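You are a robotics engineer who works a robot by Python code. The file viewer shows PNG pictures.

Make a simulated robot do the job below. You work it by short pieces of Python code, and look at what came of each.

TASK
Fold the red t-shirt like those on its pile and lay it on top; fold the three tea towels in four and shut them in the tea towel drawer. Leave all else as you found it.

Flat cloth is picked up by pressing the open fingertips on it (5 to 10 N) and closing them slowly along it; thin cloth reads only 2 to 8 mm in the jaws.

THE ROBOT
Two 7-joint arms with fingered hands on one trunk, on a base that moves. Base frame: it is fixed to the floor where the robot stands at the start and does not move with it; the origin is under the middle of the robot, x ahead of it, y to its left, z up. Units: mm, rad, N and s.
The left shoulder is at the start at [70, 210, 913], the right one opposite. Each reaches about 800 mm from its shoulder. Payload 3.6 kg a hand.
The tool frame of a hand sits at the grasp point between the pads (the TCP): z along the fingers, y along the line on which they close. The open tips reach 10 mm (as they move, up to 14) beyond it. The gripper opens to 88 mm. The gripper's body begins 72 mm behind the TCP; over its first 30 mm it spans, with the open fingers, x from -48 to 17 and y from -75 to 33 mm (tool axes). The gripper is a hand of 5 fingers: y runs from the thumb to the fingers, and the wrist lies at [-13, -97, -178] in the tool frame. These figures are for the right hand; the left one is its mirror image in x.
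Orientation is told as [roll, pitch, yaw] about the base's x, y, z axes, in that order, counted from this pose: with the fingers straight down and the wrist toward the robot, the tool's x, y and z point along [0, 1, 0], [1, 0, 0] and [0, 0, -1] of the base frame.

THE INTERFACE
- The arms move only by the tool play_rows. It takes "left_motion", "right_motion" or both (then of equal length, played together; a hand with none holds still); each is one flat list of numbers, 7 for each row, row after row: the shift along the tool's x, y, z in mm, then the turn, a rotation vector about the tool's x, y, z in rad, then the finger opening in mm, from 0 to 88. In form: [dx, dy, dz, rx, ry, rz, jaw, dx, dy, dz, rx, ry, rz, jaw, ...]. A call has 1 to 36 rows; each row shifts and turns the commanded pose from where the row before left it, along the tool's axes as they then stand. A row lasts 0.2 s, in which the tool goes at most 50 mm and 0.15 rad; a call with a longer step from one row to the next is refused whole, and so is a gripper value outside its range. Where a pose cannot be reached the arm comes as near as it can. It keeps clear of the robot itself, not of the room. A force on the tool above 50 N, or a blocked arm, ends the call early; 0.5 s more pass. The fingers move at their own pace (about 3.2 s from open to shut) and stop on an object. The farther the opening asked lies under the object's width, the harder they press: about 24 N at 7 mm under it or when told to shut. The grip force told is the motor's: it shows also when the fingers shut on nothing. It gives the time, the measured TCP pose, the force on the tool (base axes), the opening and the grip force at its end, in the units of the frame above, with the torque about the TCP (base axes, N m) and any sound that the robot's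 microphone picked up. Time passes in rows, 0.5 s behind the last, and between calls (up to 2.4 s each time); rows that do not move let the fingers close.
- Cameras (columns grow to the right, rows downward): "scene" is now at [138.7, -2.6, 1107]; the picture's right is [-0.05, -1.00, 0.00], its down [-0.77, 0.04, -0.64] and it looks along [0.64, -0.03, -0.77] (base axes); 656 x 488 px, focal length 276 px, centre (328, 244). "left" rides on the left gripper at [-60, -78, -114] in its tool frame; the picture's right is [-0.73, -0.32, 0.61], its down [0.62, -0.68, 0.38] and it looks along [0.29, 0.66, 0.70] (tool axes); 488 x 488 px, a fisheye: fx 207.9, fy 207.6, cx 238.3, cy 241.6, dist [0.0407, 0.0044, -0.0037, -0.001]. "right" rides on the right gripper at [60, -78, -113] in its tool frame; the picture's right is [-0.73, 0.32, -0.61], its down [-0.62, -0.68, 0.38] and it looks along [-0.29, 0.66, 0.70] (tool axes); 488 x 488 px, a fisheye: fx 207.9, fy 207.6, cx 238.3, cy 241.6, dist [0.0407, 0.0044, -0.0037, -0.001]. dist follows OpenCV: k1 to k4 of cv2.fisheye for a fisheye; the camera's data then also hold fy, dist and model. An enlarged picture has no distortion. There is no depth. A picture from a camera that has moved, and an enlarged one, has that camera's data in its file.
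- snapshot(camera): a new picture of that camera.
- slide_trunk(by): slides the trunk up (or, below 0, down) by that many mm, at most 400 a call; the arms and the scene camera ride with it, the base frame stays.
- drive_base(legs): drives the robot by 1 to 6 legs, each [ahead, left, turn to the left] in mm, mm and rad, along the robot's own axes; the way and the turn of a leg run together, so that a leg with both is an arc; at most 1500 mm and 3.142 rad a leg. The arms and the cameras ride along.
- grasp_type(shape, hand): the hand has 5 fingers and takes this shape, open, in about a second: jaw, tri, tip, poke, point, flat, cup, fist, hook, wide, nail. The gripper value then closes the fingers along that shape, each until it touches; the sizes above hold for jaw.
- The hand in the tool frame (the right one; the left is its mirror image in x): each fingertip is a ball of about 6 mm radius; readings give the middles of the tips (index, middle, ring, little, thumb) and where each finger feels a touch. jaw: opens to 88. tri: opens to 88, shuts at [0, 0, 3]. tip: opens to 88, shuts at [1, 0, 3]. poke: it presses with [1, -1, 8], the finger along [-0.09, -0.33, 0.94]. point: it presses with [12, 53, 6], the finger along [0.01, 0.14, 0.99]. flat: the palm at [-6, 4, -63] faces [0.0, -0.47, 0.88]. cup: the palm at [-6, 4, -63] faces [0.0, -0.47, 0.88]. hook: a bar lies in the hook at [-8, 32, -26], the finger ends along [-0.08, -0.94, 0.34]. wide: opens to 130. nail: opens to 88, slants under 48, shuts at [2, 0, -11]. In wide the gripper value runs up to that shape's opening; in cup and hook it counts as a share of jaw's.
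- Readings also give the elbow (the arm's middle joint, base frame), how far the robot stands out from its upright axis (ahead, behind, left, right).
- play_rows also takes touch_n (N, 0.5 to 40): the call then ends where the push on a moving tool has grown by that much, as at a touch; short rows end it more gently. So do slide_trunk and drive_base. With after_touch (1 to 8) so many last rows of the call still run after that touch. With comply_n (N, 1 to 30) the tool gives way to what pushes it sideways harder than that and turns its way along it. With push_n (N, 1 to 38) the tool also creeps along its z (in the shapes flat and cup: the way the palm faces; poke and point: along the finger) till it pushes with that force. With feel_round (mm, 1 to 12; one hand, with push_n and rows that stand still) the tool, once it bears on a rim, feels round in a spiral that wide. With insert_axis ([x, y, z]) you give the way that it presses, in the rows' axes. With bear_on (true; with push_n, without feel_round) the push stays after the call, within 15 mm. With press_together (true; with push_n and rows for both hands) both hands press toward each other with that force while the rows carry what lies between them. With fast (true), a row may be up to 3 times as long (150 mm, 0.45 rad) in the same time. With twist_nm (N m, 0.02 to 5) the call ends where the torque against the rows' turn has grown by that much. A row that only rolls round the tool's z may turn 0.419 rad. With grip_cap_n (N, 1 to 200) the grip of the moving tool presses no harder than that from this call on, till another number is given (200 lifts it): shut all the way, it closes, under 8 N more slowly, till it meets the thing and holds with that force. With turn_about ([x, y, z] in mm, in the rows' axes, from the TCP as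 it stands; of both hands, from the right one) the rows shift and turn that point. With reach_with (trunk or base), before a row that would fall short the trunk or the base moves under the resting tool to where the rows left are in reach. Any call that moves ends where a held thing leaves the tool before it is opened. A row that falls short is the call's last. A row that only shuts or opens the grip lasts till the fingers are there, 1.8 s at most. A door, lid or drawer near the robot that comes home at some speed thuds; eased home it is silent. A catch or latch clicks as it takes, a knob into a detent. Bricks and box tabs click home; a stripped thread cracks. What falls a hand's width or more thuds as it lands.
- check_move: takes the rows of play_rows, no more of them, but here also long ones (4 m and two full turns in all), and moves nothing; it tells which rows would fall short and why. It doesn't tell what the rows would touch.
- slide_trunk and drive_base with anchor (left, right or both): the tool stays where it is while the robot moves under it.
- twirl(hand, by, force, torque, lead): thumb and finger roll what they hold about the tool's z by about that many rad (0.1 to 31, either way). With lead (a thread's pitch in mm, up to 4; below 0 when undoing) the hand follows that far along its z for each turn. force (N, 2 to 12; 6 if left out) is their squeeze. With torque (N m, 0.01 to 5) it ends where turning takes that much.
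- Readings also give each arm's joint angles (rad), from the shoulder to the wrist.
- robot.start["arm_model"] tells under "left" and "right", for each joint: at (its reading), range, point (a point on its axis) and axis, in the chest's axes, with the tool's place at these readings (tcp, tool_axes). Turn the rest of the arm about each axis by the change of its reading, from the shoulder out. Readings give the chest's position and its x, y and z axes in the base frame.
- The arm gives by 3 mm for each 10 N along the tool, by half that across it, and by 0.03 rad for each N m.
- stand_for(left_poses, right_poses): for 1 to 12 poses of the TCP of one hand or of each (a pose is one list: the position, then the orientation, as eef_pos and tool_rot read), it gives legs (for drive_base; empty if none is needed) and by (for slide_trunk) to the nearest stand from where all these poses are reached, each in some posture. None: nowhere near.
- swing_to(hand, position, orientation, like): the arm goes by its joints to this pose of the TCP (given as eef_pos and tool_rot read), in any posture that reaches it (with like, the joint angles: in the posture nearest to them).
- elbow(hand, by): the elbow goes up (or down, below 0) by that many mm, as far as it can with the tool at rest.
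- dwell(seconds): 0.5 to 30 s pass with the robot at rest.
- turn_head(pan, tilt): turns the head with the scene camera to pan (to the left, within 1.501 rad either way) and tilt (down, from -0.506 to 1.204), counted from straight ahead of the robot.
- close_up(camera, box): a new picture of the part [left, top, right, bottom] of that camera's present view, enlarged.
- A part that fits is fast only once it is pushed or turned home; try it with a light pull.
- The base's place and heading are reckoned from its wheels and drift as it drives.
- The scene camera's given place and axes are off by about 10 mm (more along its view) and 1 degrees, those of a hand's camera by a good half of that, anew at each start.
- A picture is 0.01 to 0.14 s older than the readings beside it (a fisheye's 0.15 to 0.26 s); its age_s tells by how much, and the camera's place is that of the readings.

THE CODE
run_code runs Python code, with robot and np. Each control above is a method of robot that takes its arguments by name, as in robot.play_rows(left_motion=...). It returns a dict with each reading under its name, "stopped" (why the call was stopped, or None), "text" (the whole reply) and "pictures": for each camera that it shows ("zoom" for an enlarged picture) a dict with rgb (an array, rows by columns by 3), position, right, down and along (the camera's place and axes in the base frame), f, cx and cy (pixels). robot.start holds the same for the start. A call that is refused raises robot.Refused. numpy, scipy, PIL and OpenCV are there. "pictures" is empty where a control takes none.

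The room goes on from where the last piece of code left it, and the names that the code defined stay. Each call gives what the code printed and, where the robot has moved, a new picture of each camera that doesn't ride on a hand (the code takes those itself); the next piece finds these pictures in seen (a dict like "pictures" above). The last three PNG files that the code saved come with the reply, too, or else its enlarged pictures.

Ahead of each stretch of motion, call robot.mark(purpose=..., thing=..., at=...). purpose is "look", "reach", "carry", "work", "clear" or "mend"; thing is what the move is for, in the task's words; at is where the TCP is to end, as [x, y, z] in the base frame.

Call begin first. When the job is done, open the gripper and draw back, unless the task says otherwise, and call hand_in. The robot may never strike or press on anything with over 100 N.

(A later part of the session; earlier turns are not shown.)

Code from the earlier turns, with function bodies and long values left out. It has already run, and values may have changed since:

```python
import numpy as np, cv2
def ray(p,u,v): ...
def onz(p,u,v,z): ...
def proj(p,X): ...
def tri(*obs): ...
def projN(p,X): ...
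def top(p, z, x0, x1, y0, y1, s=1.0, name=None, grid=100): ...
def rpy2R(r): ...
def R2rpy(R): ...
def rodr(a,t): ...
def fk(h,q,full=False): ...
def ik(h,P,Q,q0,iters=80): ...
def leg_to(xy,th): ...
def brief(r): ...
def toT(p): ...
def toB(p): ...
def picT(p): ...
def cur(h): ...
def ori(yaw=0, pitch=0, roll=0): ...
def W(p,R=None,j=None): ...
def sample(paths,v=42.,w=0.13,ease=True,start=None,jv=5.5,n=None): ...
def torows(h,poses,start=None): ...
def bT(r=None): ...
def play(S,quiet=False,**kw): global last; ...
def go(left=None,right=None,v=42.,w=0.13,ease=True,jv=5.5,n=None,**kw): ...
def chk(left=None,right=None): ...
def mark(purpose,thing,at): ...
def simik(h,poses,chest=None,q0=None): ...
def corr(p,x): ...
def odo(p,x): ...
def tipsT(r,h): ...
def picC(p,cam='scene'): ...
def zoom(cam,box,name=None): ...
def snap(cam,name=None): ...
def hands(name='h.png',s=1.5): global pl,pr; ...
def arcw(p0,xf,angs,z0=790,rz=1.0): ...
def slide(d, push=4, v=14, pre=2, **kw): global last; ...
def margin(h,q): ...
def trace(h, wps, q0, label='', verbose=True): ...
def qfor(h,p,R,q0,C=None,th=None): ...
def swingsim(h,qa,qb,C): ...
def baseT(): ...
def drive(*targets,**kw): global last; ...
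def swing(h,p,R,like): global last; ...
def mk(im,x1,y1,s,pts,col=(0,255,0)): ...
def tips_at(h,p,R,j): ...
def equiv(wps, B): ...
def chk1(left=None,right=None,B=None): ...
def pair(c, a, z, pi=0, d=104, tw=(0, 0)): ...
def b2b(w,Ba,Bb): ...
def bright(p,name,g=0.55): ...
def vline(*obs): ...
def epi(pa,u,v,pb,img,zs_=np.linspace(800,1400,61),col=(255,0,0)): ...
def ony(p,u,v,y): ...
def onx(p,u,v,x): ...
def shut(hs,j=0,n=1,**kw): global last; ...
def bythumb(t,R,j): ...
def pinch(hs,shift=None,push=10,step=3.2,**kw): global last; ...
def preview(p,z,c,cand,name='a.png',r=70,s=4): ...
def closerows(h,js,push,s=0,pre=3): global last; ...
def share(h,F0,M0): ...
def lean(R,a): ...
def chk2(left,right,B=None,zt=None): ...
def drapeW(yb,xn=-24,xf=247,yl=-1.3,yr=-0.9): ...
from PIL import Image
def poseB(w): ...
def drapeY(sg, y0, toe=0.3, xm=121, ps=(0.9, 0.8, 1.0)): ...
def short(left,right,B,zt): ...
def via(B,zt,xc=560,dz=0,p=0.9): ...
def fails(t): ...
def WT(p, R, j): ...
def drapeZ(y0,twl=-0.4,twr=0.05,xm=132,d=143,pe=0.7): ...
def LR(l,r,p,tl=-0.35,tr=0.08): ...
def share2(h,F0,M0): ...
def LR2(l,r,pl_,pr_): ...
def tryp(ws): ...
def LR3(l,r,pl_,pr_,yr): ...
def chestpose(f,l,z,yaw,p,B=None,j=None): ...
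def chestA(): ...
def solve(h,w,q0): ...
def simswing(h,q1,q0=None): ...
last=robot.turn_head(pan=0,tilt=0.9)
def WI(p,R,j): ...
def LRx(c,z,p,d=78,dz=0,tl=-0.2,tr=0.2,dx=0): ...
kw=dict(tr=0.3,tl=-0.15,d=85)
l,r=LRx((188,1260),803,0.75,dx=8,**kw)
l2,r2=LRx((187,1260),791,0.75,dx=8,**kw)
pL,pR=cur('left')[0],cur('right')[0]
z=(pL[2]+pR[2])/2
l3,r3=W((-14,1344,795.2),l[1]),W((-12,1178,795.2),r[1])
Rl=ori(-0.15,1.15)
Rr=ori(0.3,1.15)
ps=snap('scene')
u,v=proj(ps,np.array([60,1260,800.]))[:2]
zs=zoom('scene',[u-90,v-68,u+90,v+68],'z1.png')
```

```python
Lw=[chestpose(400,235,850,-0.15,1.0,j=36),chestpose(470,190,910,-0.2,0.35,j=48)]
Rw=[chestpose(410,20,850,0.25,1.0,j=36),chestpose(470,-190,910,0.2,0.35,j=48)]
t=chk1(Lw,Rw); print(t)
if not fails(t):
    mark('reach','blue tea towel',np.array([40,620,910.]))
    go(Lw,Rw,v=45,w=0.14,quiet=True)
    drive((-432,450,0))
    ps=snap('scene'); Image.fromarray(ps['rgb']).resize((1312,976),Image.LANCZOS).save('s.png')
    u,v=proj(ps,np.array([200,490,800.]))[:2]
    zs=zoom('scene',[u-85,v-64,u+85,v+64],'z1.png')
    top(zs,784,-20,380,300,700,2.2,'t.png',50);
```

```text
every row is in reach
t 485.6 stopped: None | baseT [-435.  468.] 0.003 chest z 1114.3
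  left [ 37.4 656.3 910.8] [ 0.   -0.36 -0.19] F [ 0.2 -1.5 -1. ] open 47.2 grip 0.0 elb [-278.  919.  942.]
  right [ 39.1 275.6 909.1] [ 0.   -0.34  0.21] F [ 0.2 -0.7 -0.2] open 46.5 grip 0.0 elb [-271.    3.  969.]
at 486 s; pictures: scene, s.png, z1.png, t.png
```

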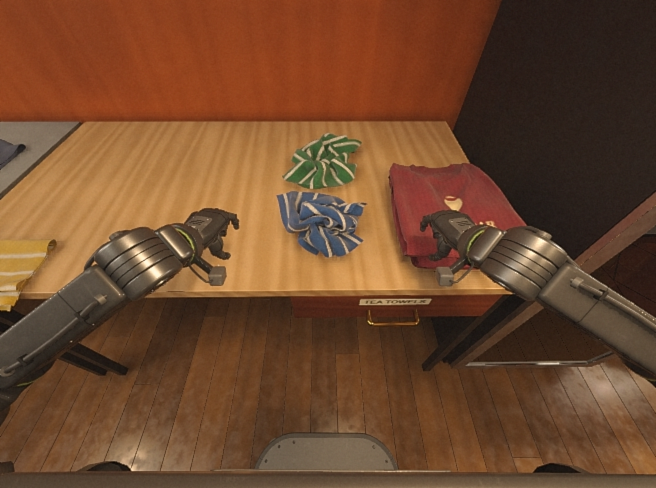

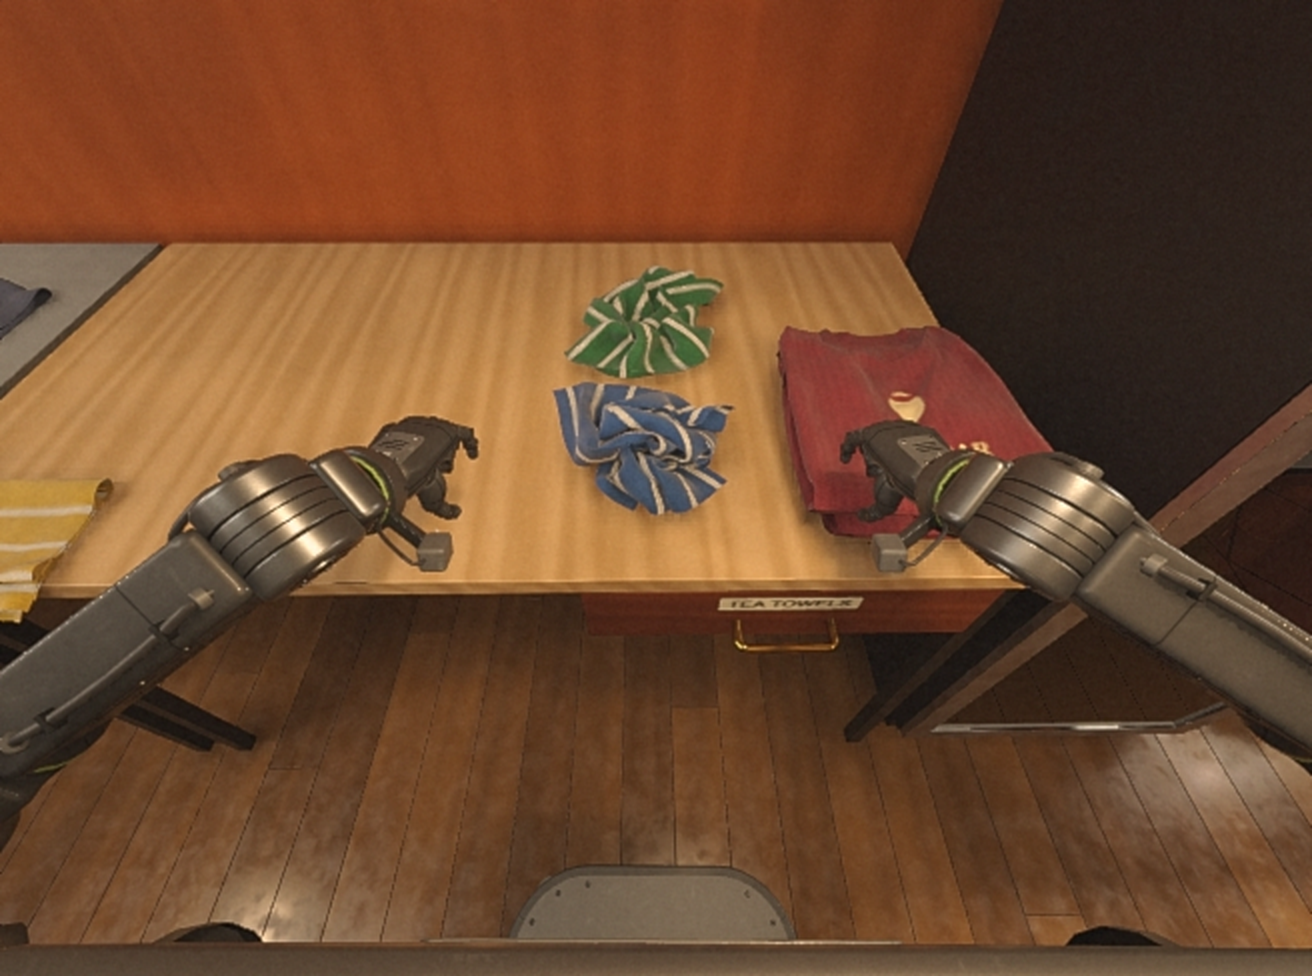

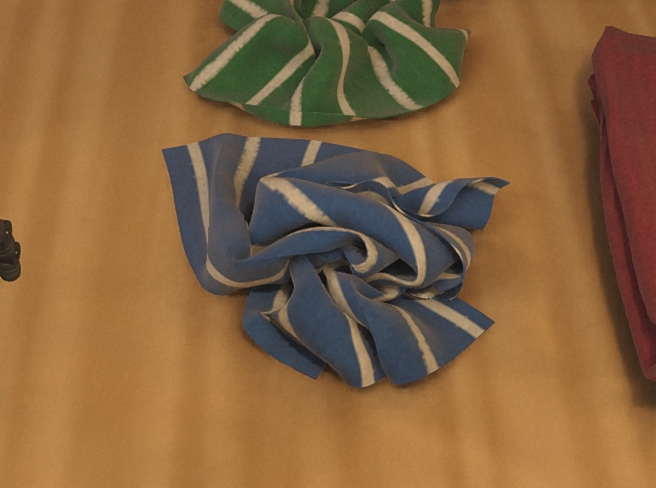

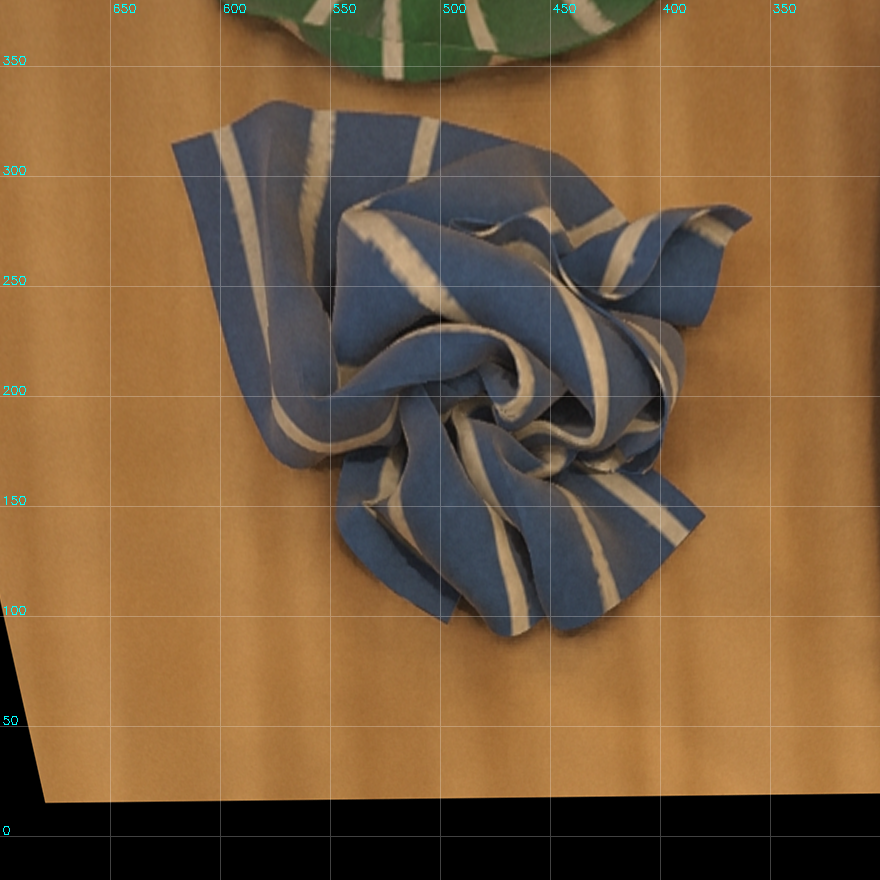

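```python
u,v=proj(ps,np.array([130,460,790.]))[:2]
zs=zoom('scene',[u-55,v-41,u+55,v+41],'z1.png')
pl=snap('left');pr=snap('right')
u,v=proj(pl,np.array([125,510,790.]))[:2]; print(u,v); zl=zoom('left',[max(0,u-45),v-45,min(488,u+45),v+45],'z2.png')
u,v=proj(pr,np.array([140,410,790.]))[:2]; print(u,v); zr=zoom('right',[max(0,u-45),v-45,min(488,u+45),v+45],'z3.png')
```

```text
364.2467768944188 215.15784050794414
135.74217925358812 216.88205631063198
at 486 s; pictures: z1.png, z2.png, z3.png
```

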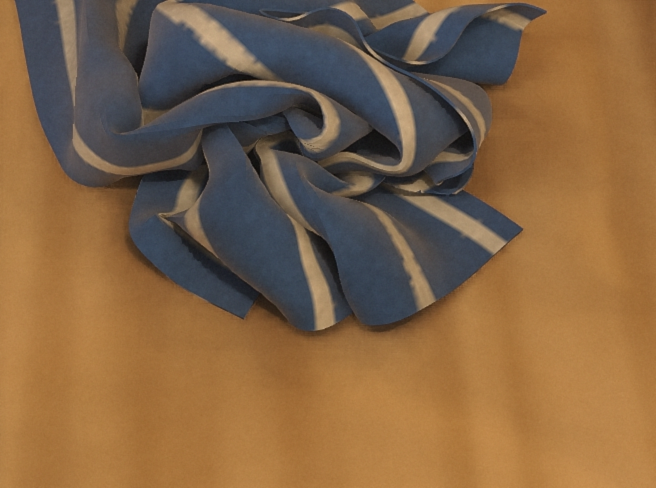

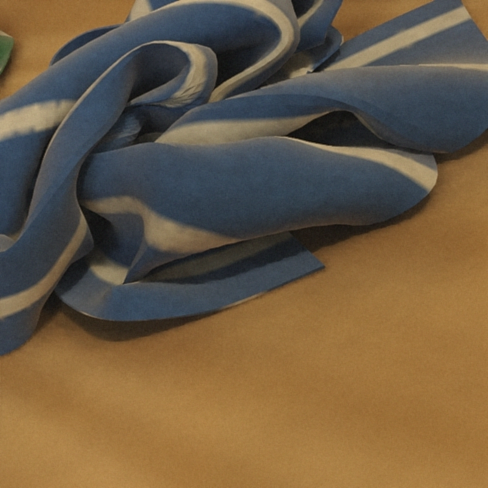

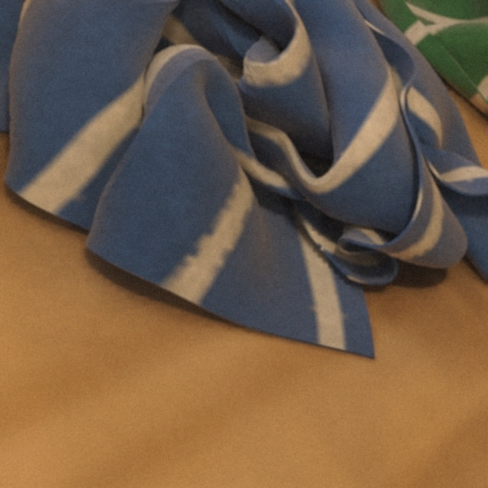

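```python
D=tri((zs,244,320),(zl,325,267)); C=tri((zs,523,229),(zr,374,358)); print(D,C)
print('D long edge',[onz(zl,u,v,783).round(0) for u,v in ((260,293),(200,313),(130,322))],[onz(zs,u,v,783).round(0) for u,v in ((200,297),(160,271))])
print('D stripe',[onz(zl,u,v,783).round(0) for u,v in ((285,238),(220,260),(170,277))])
print('fold over D',tri((zs,160,216),(zl,143,203)))
print('C stripe7',[onz(zr,u,v,783).round(0) for u,v in ((331,345),(324,290),(312,245))],'side',onz(zr,362,290,783).round(0))
print('C hem',onz(zr,260,332,783).round(0), 'obst',tri((zs,465,190),(zr,395,280)))
print('edge',[onz(ps,u/2,v/2,780).round(0) for u,v in ((400,583),(600,581),(800,580))])
```

```text
(array([ 94.7, 496.3, 784.9]), [0.4, 0.4]) (array([162.6, 375.1, 766.1]), [2.0, 2.0])
D long edge [array([105., 510., 783.]), array([116., 524., 783.]), array([135., 536., 783.])] [array([108., 515., 783.]), array([122., 532., 783.])]
D stripe [array([115., 488., 783.]), array([127., 503., 783.]), array([137., 514., 783.])]
fold over D (array([101.4, 527.3, 844. ]), [1.0, 1.0])
C stripe7 [array([136., 381., 783.]), array([153., 400., 783.]), array([166., 417., 783.])] side [168. 394. 783.]
C hem [118. 395. 783.] obst (array([181.5, 397.1, 778. ]), [8.2, 8.2])
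edge [array([ -3., 752., 780.]), array([  2., 531., 780.]), array([  6., 308., 780.])]
at 486 s; pictures: none, as the robot has not moved
```

```python
Rl=ori(-0.5,-0.15);Rr=ori(0.4,-0.15)
Lw=[WI((85,560,840),Rl,46),WI((103,535,798),Rl,46),WI((125,517,795),Rl,46)]
Rw=[WI((110,375,870),Rr,46),WI((143,408,815),Rr,46),WI((151,412,795),Rr,46)]
nl=[WI((8,650,789),ori(-0.25,-0.15),46),WI((0,650,789),ori(-0.2,1.25),46)]; nr=[WI((12,375,789),ori(0.25,-0.15),46),WI((4,375,789),ori(0.2,1.25),46)]
t=chk1(Lw+nl,Rw+nr); print(t)
if not fails(t):
    mark('reach','blue tea towel',Lw[-1][0])
    go(Lw,Rw,v=[36,20,10],quiet=True)
    hands()
    u,v=proj(pl,np.array([125,517,790.]))[:2]; zl=zoom('left',[u-50,v-50,u+50,v+50],'z2.png')
    u,v=proj(pr,np.array([151,412,790.]))[:2]; zr=zoom('right',[u-50,v-50,u+50,v+50],'z3.png'); bT()
```

```text
every row is in reach
t 488.7 stopped: None | baseT [-435.  468.] 0.0 chest z 1114.1
  left [100.  532.6 802.2] [ 0.    0.15 -0.5 ] F [-0.7  0.4  0.6] open 45.8 grip 0.1 elb [-122.  819.  986.]
  right [125.8 402.4 802.6] [-0.    0.15  0.4 ] F [-0.1  0.7  0.1] open 45.8 grip 0.1 elb [-106.  127. 1009.]
   left joints allow a turn about the tool's z of [1.571, -1.047]
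   right joints allow a turn about the tool's z of [1.571, -1.396]
at 489 s; pictures: scene, h.png, z2.png, z3.png
```

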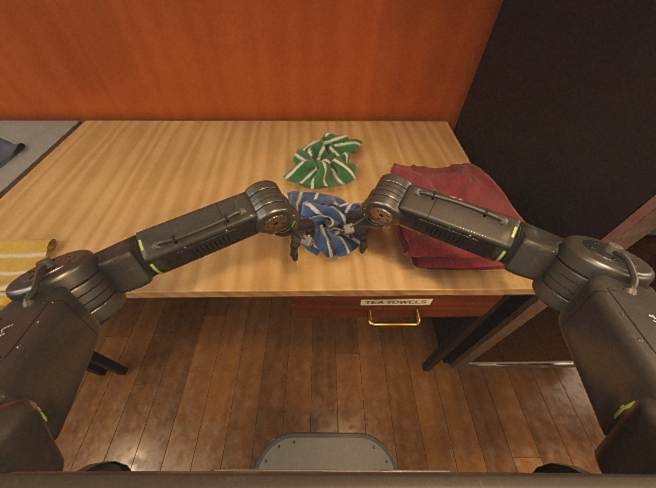

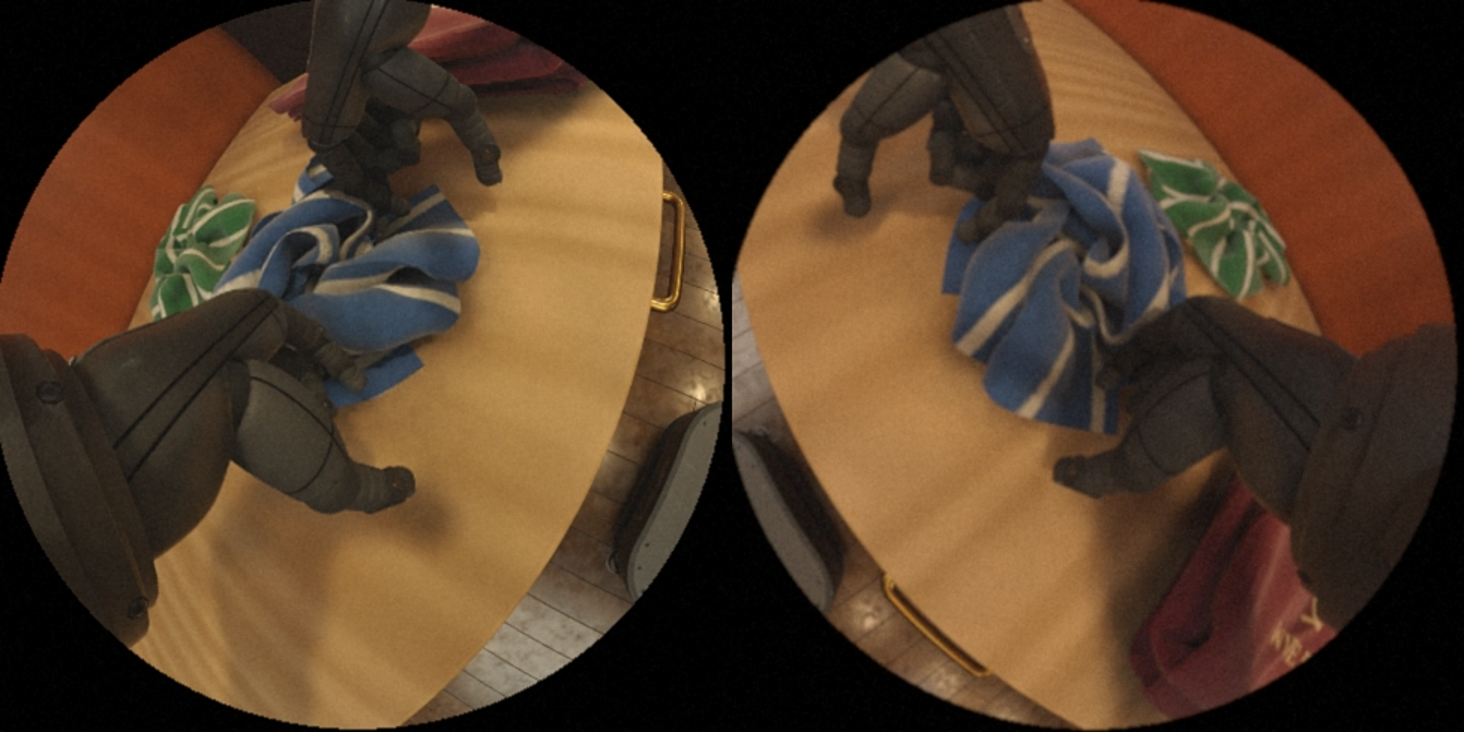

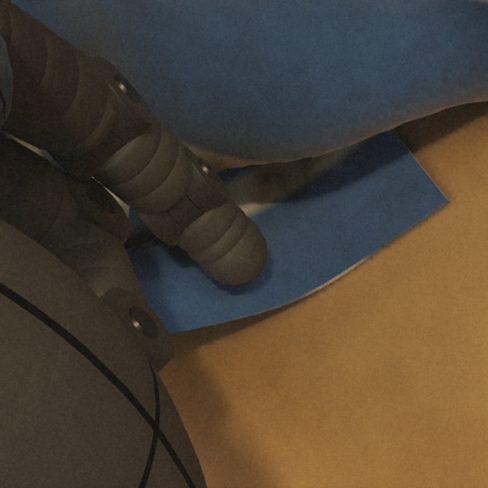

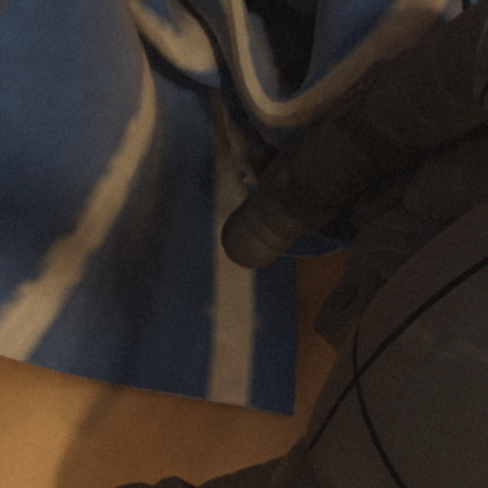

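```python
print('edge L cam',[onz(pl,u/1.5,v/1.5,780).round(0) for u,v in ((645,350),(585,520),(500,630))])
print('edge R cam',[onz(pr,u/1.5-488,v/1.5,780).round(0) for u,v in ((800,450),(885,575),(985,668))])
def idx(h):
    p,R=cur(h); return p+R@np.array(last[h+'_fingertips'][0])
def thb(h):
    p,R=cur(h); return p+R@np.array(last[h+'_fingertips'][4])
print(idx('left'),idx('right'))
mark('work','blue tea towel',np.array([-15,655,797.]))
last=robot.play_rows(left_motion=[0,0,2,0,0,0,46]*2+[0,0,0,0,0,0,46]*2,right_motion=[0,0,2,0,0,0,46]*2+[0,0,0,0,0,0,46]*2,push_n=3); bT()
zl_,zr_=idx('left')[2],idx('right')[2]; print(zl_,zr_)
Lw=[WI((11,648,zl_),ori(-0.25,-0.15),46)];Rw=[WI((15,380,zr_),ori(0.25,-0.15),46)]
go(Lw,Rw,v=18,push_n=3); print(idx('left'),idx('right'))
ps=snap('scene'); hands()
u,v=proj(ps,np.array([100,510,790.]))[:2]
zs=zoom('scene',[u-110,v-85,u+110,v+80],'z1.png')
```

```text
edge L cam [array([  5., 452., 780.]), array([  1., 526., 780.]), array([  4., 587., 780.])]
edge R cam [array([  8., 458., 780.]), array([  9., 397., 780.]), array([ 11., 331., 780.])]
[124.64062636 518.49392737 794.43242153] [152.15547584 413.17348826 794.54846874]
t 490.0 stopped: None | baseT [-435.  468.] 0.0 chest z 1114.1
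  left [ 99.8 532.8 797.7] [ 0.    0.15 -0.5 ] F [0.2 0.5 0.9] open 45.8 grip 0.0 elb [-123.  819.  984.]
  right [124.7 402.7 795. ] [-0.    0.15  0.4 ] F [-0.4  0.2  2.2] open 45.5 grip 0.0 elb [-108.  127. 1005.]
   left_mean force [0.24, 0.39, 0.8]
   right_mean force [-0.15, 0.53, 0.88]
   left joints allow a turn about the tool's z of [1.571, -1.047]
   right joints allow a turn about the tool's z of [1.571, -1.396]
789.9596099541119 787.5529211231722
t 492.8 stopped: None | baseT [-435.  468.] 0.0 chest z 1114.1
  left [-15.6 655.2 800.5] [ 0.    0.16 -0.25] F [0.2 0.  0.8] open 45.8 grip 0.1 elb [-231.  934. 1006.]
  right [-12.1 372.6 796.6] [-0.    0.15  0.26] F [-0.5  0.4 -0.1] open 46.2 grip 0.0 elb [-162.   62.  989.]
   left joints allow a turn about the tool's z of [2.618, -0.175]
   right joints allow a turn about the tool's z of [2.094, -2.793]
   err left [0.8 0.2 3.2] rot 0.007 rows 11
   err right [ 0.3 -0.4  1.7] rot 0.007 rows 11
[ 11.69518954 647.54522418 792.4774575 ] [ 15.11637268 379.40405387 789.42934466]
at 493 s; pictures: scene, h.png, z1.png
```

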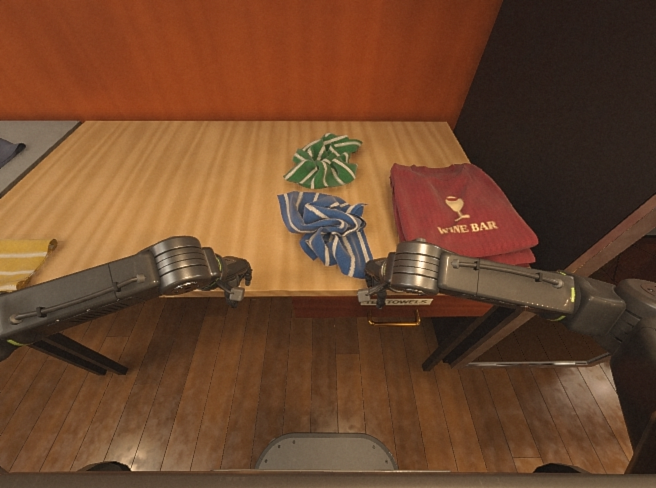

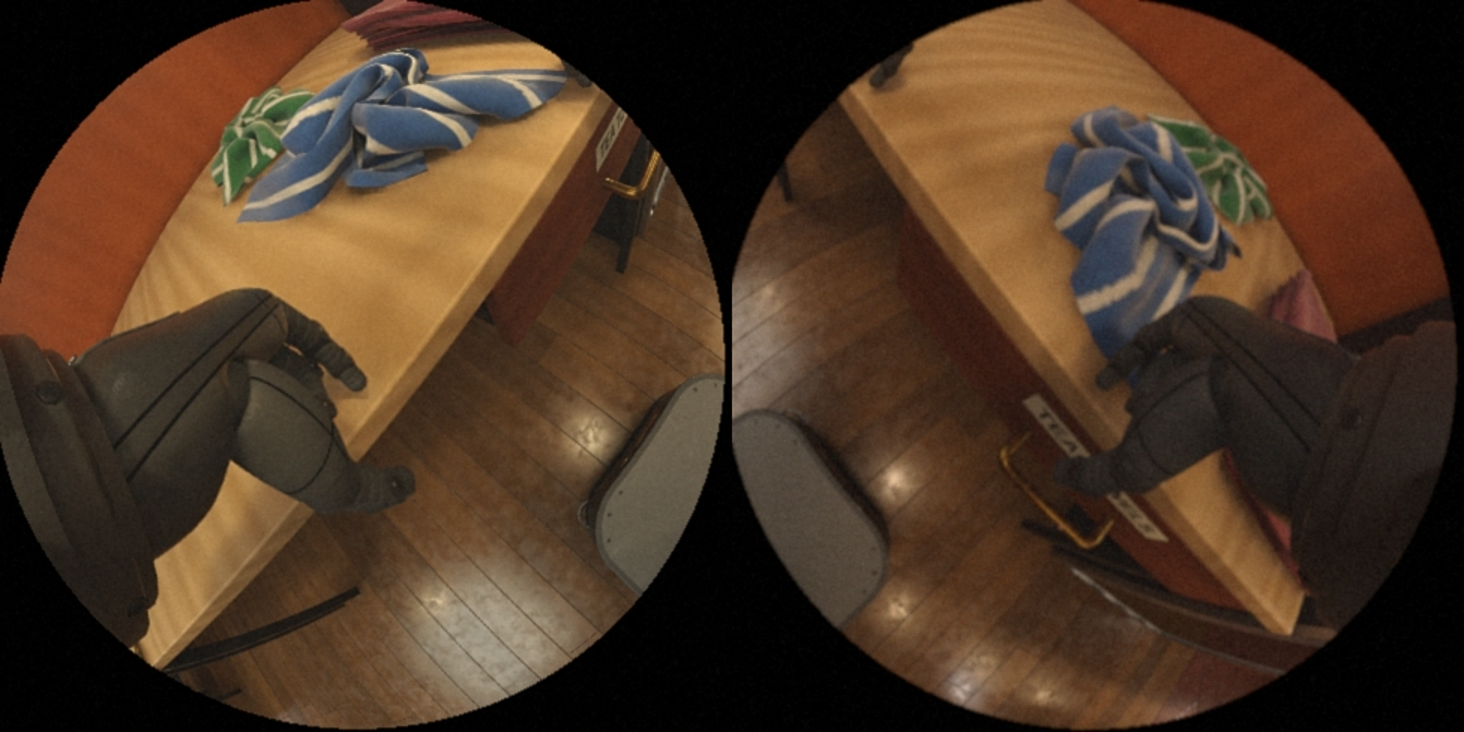

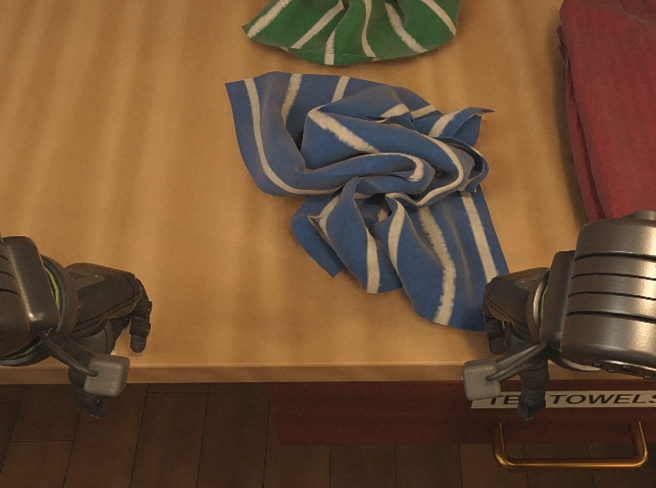

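```python
top(zs,784,-30,270,300,600,2.8,'t.png',25)
u,v=proj(pr,np.array([50,390,785.]))[:2]; zr=zoom('right',[u-50,v-50,u+50,v+50],'z3.png')
u,v=proj(pl,np.array([90,450,785.]))[:2]; zl=zoom('left',[u-85,max(0,v-70),u+85,max(0,v-70)+170],'z2.png')
```

```text
at 493 s; pictures: t.png, z3.png, z2.png
```

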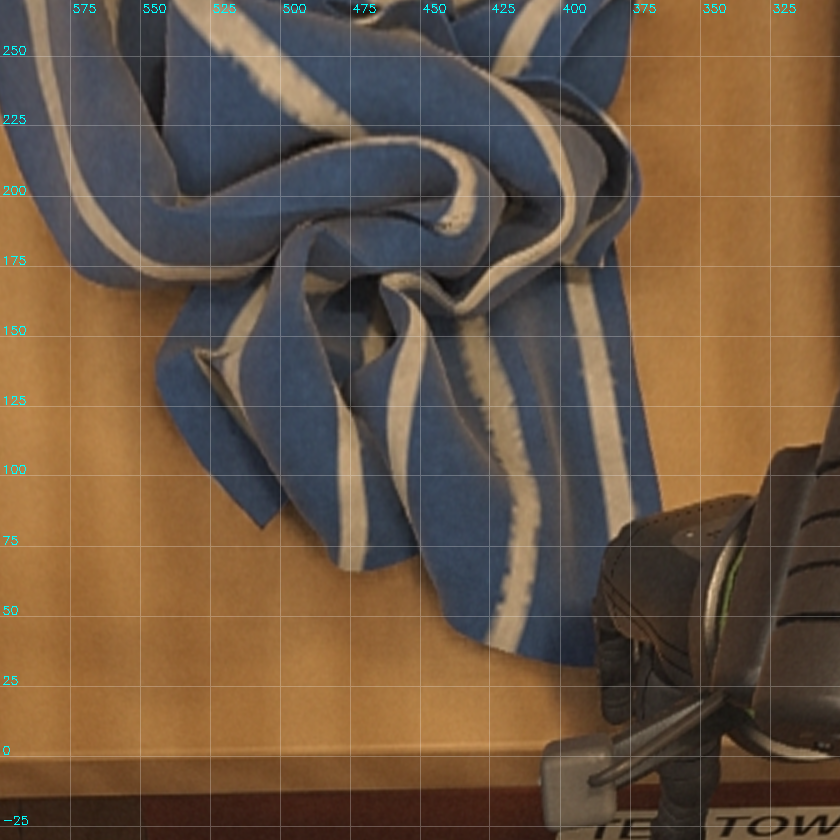

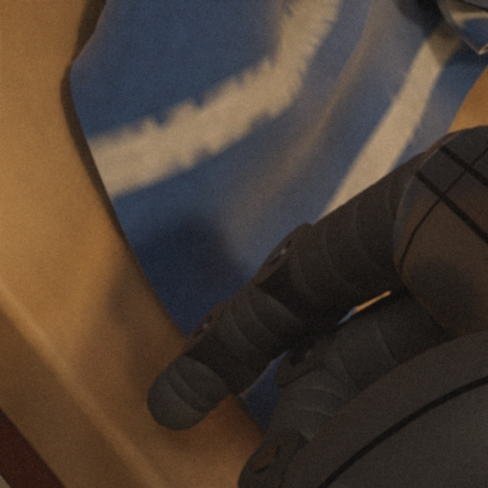

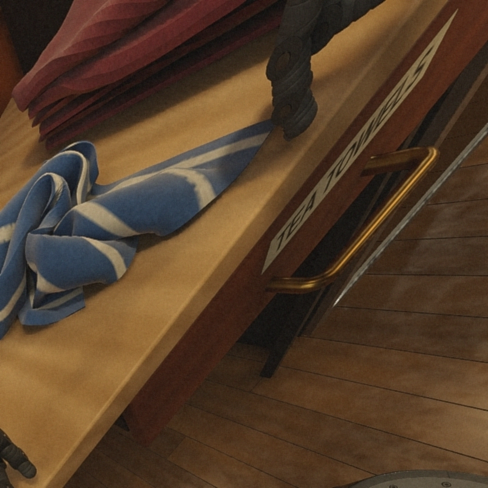

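```python
Rl=ori(-0.5,-0.15);Rr=ori(0.25,-0.15)
Lw=[WI((50,590,806),ori(-0.4,-0.15),46),WI((96,534,797),Rl,46),WI((115,518,793),Rl,46),WI((115,518,788),Rl,46)]
Rw=[WI((25,379,800),Rr,46),WI((50,379,800),Rr,46),WI((63,379,794),Rr,46),WI((63,379,788),Rr,46)]
mark('mend','blue tea towel',Lw[-1][0])
go(Lw,Rw,v=[30,28,14,6],quiet=True)
still=[0,0,0,0,0,0,46]
last=robot.play_rows(left_motion=still*3,right_motion=still*3,push_n=6); bT()
zl_,zr_=idx('left')[2],idx('right')[2]; print(idx('left'),idx('right'))
pl=snap('left'); u,v=proj(pl,idx('left'))[:2]; zl=zoom('left',[u-50,v-50,u+50,v+50],'z2.png')
if min(last['left_ft_force'][2],last['right_ft_force'][2])>3:
    Lw=[WI((10,648,zl_),ori(-0.25,-0.15),46)];Rw=[WI((15,378,zr_),ori(0.25,-0.15),46)]
    mark('work','blue tea towel',Lw[-1][0])
    go(Lw,Rw,v=17,push_n=6); print(idx('left'),idx('right'))
    ps=snap('scene'); hands()
    u,v=proj(ps,np.array([100,510,790.]))[:2]
    zs=zoom('scene',[u-110,v-85,u+110,v+80],'z1.png')
```

```text
t 496.2 stopped: None | baseT [-435.  468.] 0.0 chest z 1114.0
  left [ 89.8 531.4 794.8] [ 0.    0.14 -0.5 ] F [0.1 0.  5.3] open 45.8 grip 0.0 elb [-124.  823.  987.]
  right [ 35.8 371.9 794.4] [-0.    0.14  0.25] F [-0.3  1.6  7.5] open 45.1 grip 0.0 elb [-135.   72. 1025.]
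   left_mean force [-0.04, 0.39, 3.9]
   right_mean force [-0.02, 0.96, 4.36]
   left joints allow a turn about the tool's z of [1.571, -1.745]
   right joints allow a turn about the tool's z of [1.92, -2.269]
[113.87824216 518.22553484 787.20089427] [ 62.27881803 377.8735077  787.56912699]
t 499.2 stopped: None | baseT [-435.  468.] 0.0 chest z 1114.0
  left [-16.6 654.4 794.6] [-0.    0.14 -0.25] F [ 1.2 -2.3  7.6] open 49.3 grip 0.1 elb [-232.  937. 1010.]
  right [-12.1 369.9 794.9] [0.   0.15 0.25] F [ 0.7 -0.4  4.6] open 45.5 grip 0.1 elb [-149.   59. 1019.]
   left_touch [[-2.3, 34.5, 10.7], None, None, None, None]
   left joints allow a turn about the tool's z of [2.793, -0.349]
   right joints allow a turn about the tool's z of [2.094, -2.793]
   err left [ 0.7 -0.6  0.1] rot 0.009 rows 11
   err right [ 0.3 -1.2  0. ] rot 0.004 rows 11
[ 11.90627907 646.93112709 785.30444683] [ 14.59917619 376.78833766 787.80386597]
at 499 s; pictures: scene, z2.png, h.png, z1.png
```

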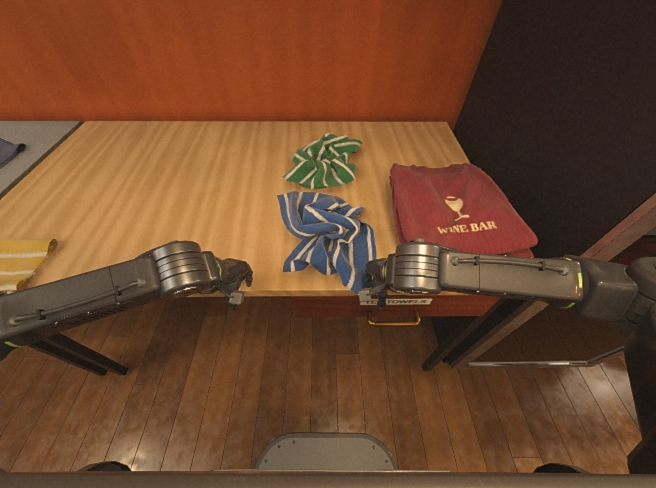

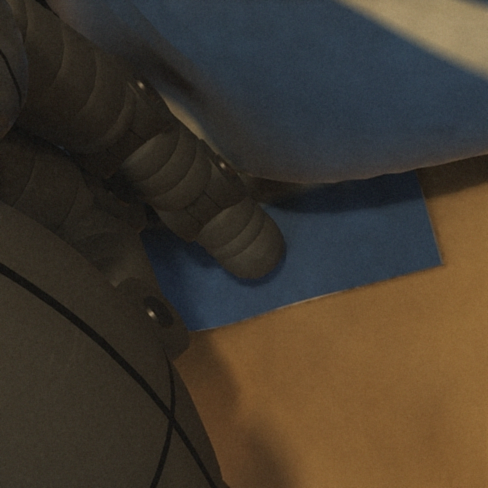

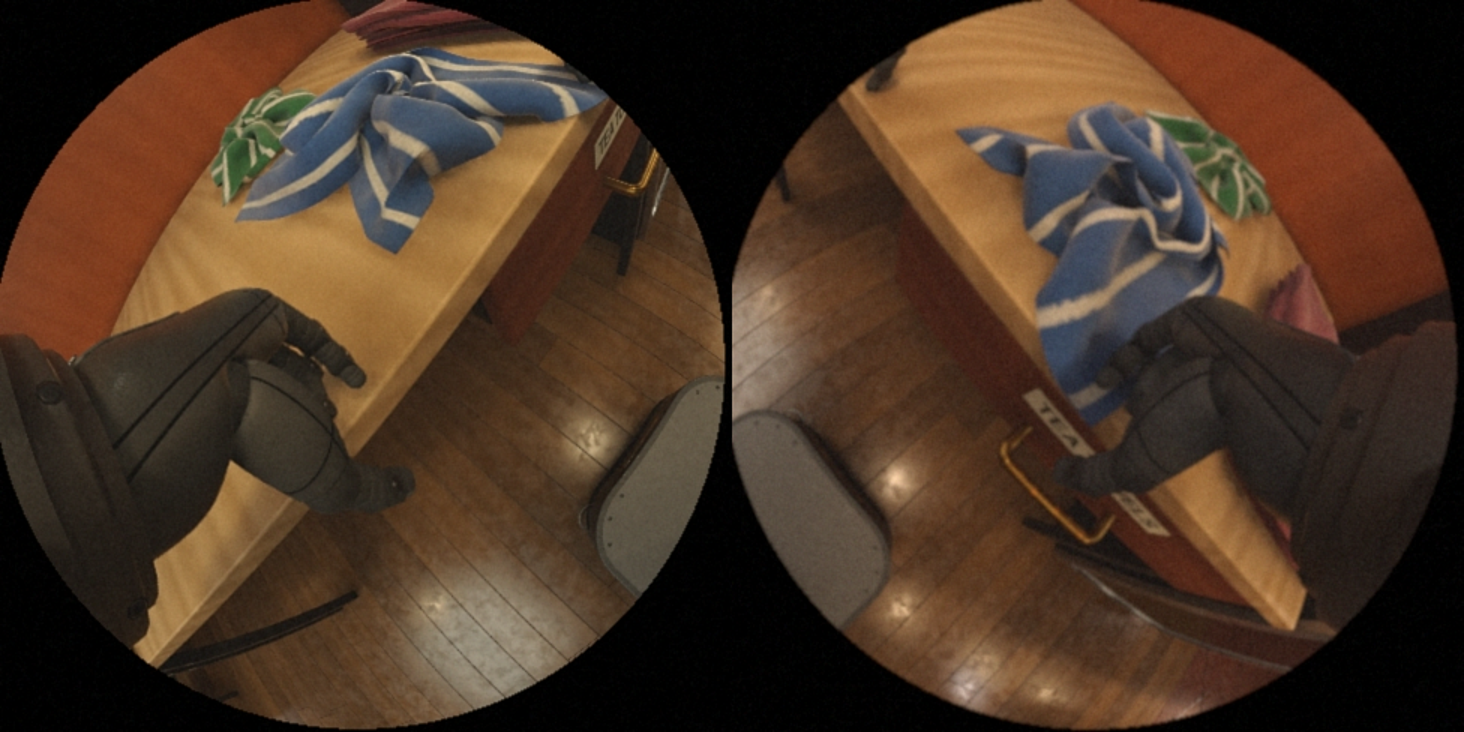

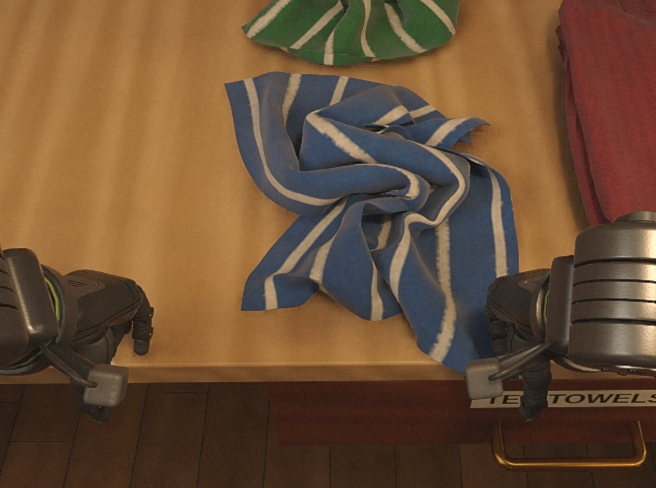

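```python
top(zs,784,-40,260,340,640,2.8,'t.png',25)
u,v=proj(pr,np.array([5,385,785.]))[:2]; zr=zoom('right',[u-50,v-50,u+50,v+50],'z3.png')
```

```text
at 499 s; pictures: t.png, z3.png
```

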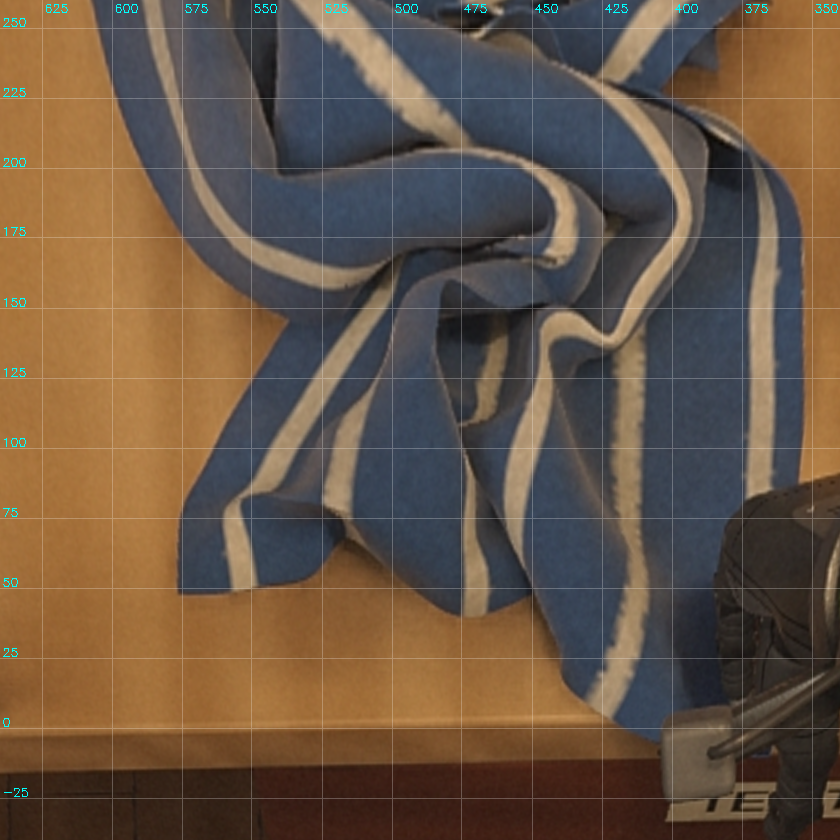

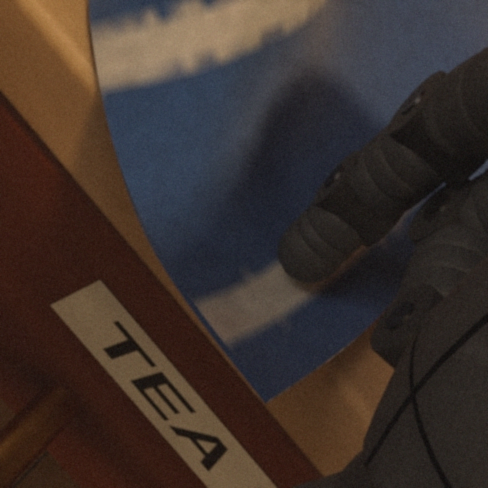

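```python
Rl=ori(-0.3,-0.15)
mark('mend','blue tea towel',np.array([60,556,795.]))
go([WI((30,615,806),Rl,46),WI((80,555,812),Rl,46),WI((89,547,798),Rl,46),WI((89,547,788),Rl,46)],None,v=[20,30,12,7],quiet=True)
last=robot.play_rows(left_motion=still*3,push_n=6)
zl_,zr_=idx('left')[2],idx('right')[2]; print(idx('left'),idx('right'),last['left_ft_force'])
Lw=[WI((8,603,zl_),ori(-0.25,-0.15),46)];Rw=[WI((10,376,zr_),ori(0.25,-0.15),46)]
mark('work','blue tea towel',Lw[-1][0])
go(Lw,Rw,v=15,push_n=5.5); print(idx('left'),idx('right'))
ps=snap('scene'); hands()
u,v=proj(ps,np.array([60,490,790.]))[:2]
zs=zoom('scene',[u-100,v-80,u+100,v+70],'z1.png')
```

```text
[ 88.61238546 548.64900245 787.51431657] [ 14.46078826 377.04878548 787.27898118] [-1.0, 2.1, 7.5]
t 504.9 stopped: None | baseT [-435.  468.] 0.0 chest z 1114.0
  left [-19.7 610.3 795.4] [-0.    0.16 -0.26] F [-0.4  0.1  0.9] open 45.8 grip 0.1 elb [-184.  913. 1025.]
  right [-16.5 369.4 794.9] [0.   0.16 0.25] F [1.2 0.7 3.7] open 44.8 grip 0.0 elb [-151.   57. 1019.]
   left joints allow a turn about the tool's z of [2.793, -2.094]
   right joints allow a turn about the tool's z of [2.094, -2.793]
   err left [-0.4  0.4  0.6] rot 0.013 rows 8
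   err right [0.9 0.4 0.3] rot 0.007 rows 8
[  7.84739055 602.87778978 787.31577915] [ 10.13841382 374.98394252 787.31367341]
at 505 s; pictures: scene, h.png, z1.png
```

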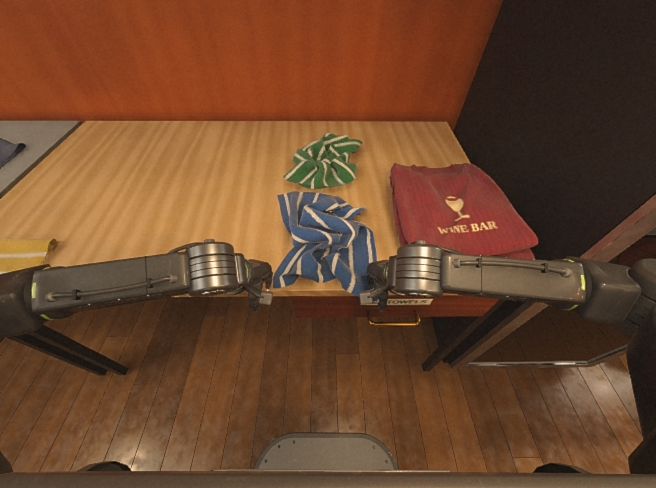

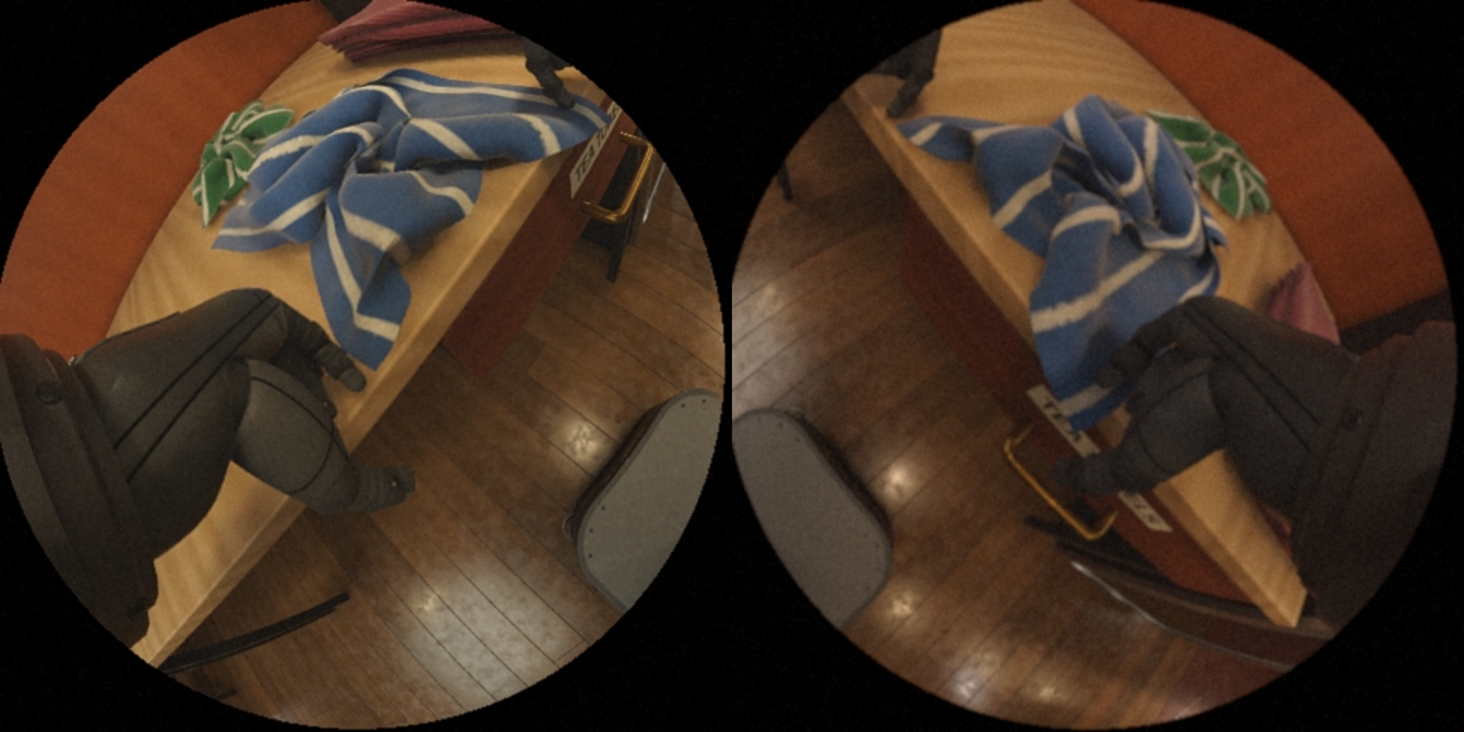

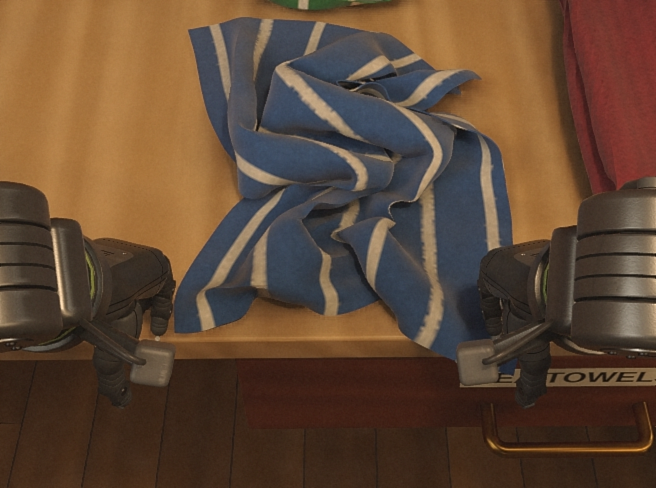

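```python
top(zs,784,-40,160,450,650,4,'t.png',25)
print([onz(zs,u,v,783).round(0) for u,v in ((175,334),(207,329),(202,295),(177,285),(243,316))])
print([onz(pl,u/1.5,v/1.5,783).round(0) for u,v in ((376,370),(395,332),(357,318))])
print('edge',[onz(zs,u,v,780).round(0) for u,v in ((40,342),(300,338),(400,337))])
```

```text
[array([  4., 593., 783.]), array([  9., 572., 783.]), array([ 36., 578., 783.]), array([ 44., 597., 783.]), array([ 19., 548., 783.])]
[array([  4., 593., 783.]), array([  9., 571., 783.]), array([ 36., 578., 783.])]
edge [array([ -1., 685., 780.]), array([  4., 508., 780.]), array([  6., 440., 780.])]
at 505 s; pictures: t.png
```

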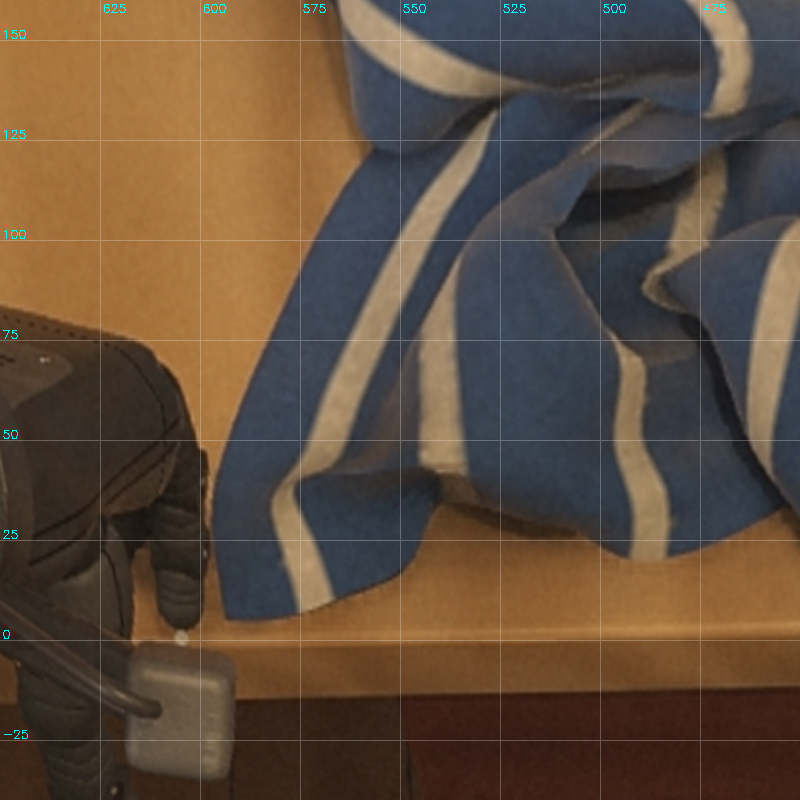

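```python
def press_slide(h,targets,R,j,depth=2.0,v=10):
    # index tip already just over the cloth; touch, sink a little, slide through targets (index xy)
    global last
    p=idx(h)
    go(**{h:[WI((p[0],p[1],783),R,j)]},v=3,ease=False,touch_n=3,quiet=True)
    p0,R0=cur(h); off=idx(h)-p0; z=idx(h)[2]-depth
    ws=[W(p0-[0,0,depth],R0,j)]+[W(np.array([t[0],t[1],z])-off,R0,j) for t in targets]
    go(**{h:ws},v=[2]+[v]*len(targets)); print('index',idx(h).round(1))
Rl=ori(-0.25,-0.15)
mark('mend','blue tea towel',np.array([-21,597,795.]))
go([WI((16,597,803),Rl,46),WI((42,575,808),Rl,46),WI((46,571,794),Rl,46)],None,v=[12,20,10],quiet=True)
press_slide('left',[(6,590)],Rl,46)
ps=snap('scene'); hands()
u,v=proj(ps,np.array([30,490,790.]))[:2]
zs=zoom('scene',[u-100,v-80,u+100,v+70],'z1.png')
```

```text
t 510.1 stopped: None | baseT [-435.  468.] 0.0 chest z 1114.0
  left [-21.  596.6 794.7] [-0.    0.14 -0.25] F [ 1.4 -0.   5.2] open 45.8 grip 0.0 elb [-169.  903. 1036.]
  right [-16.8 369.  795. ] [0.   0.15 0.25] F [-0.5 -0.1  0.4] open 46.2 grip 0.1 elb [-152.   57. 1019.]
   left joints allow a turn about the tool's z of [2.967, -2.094]
   err left [ 0.7 -0.6  1.6] rot 0.006 rows 7
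index [  5.8 590.  786.1]
at 511 s; pictures: scene, h.png, z1.png
```

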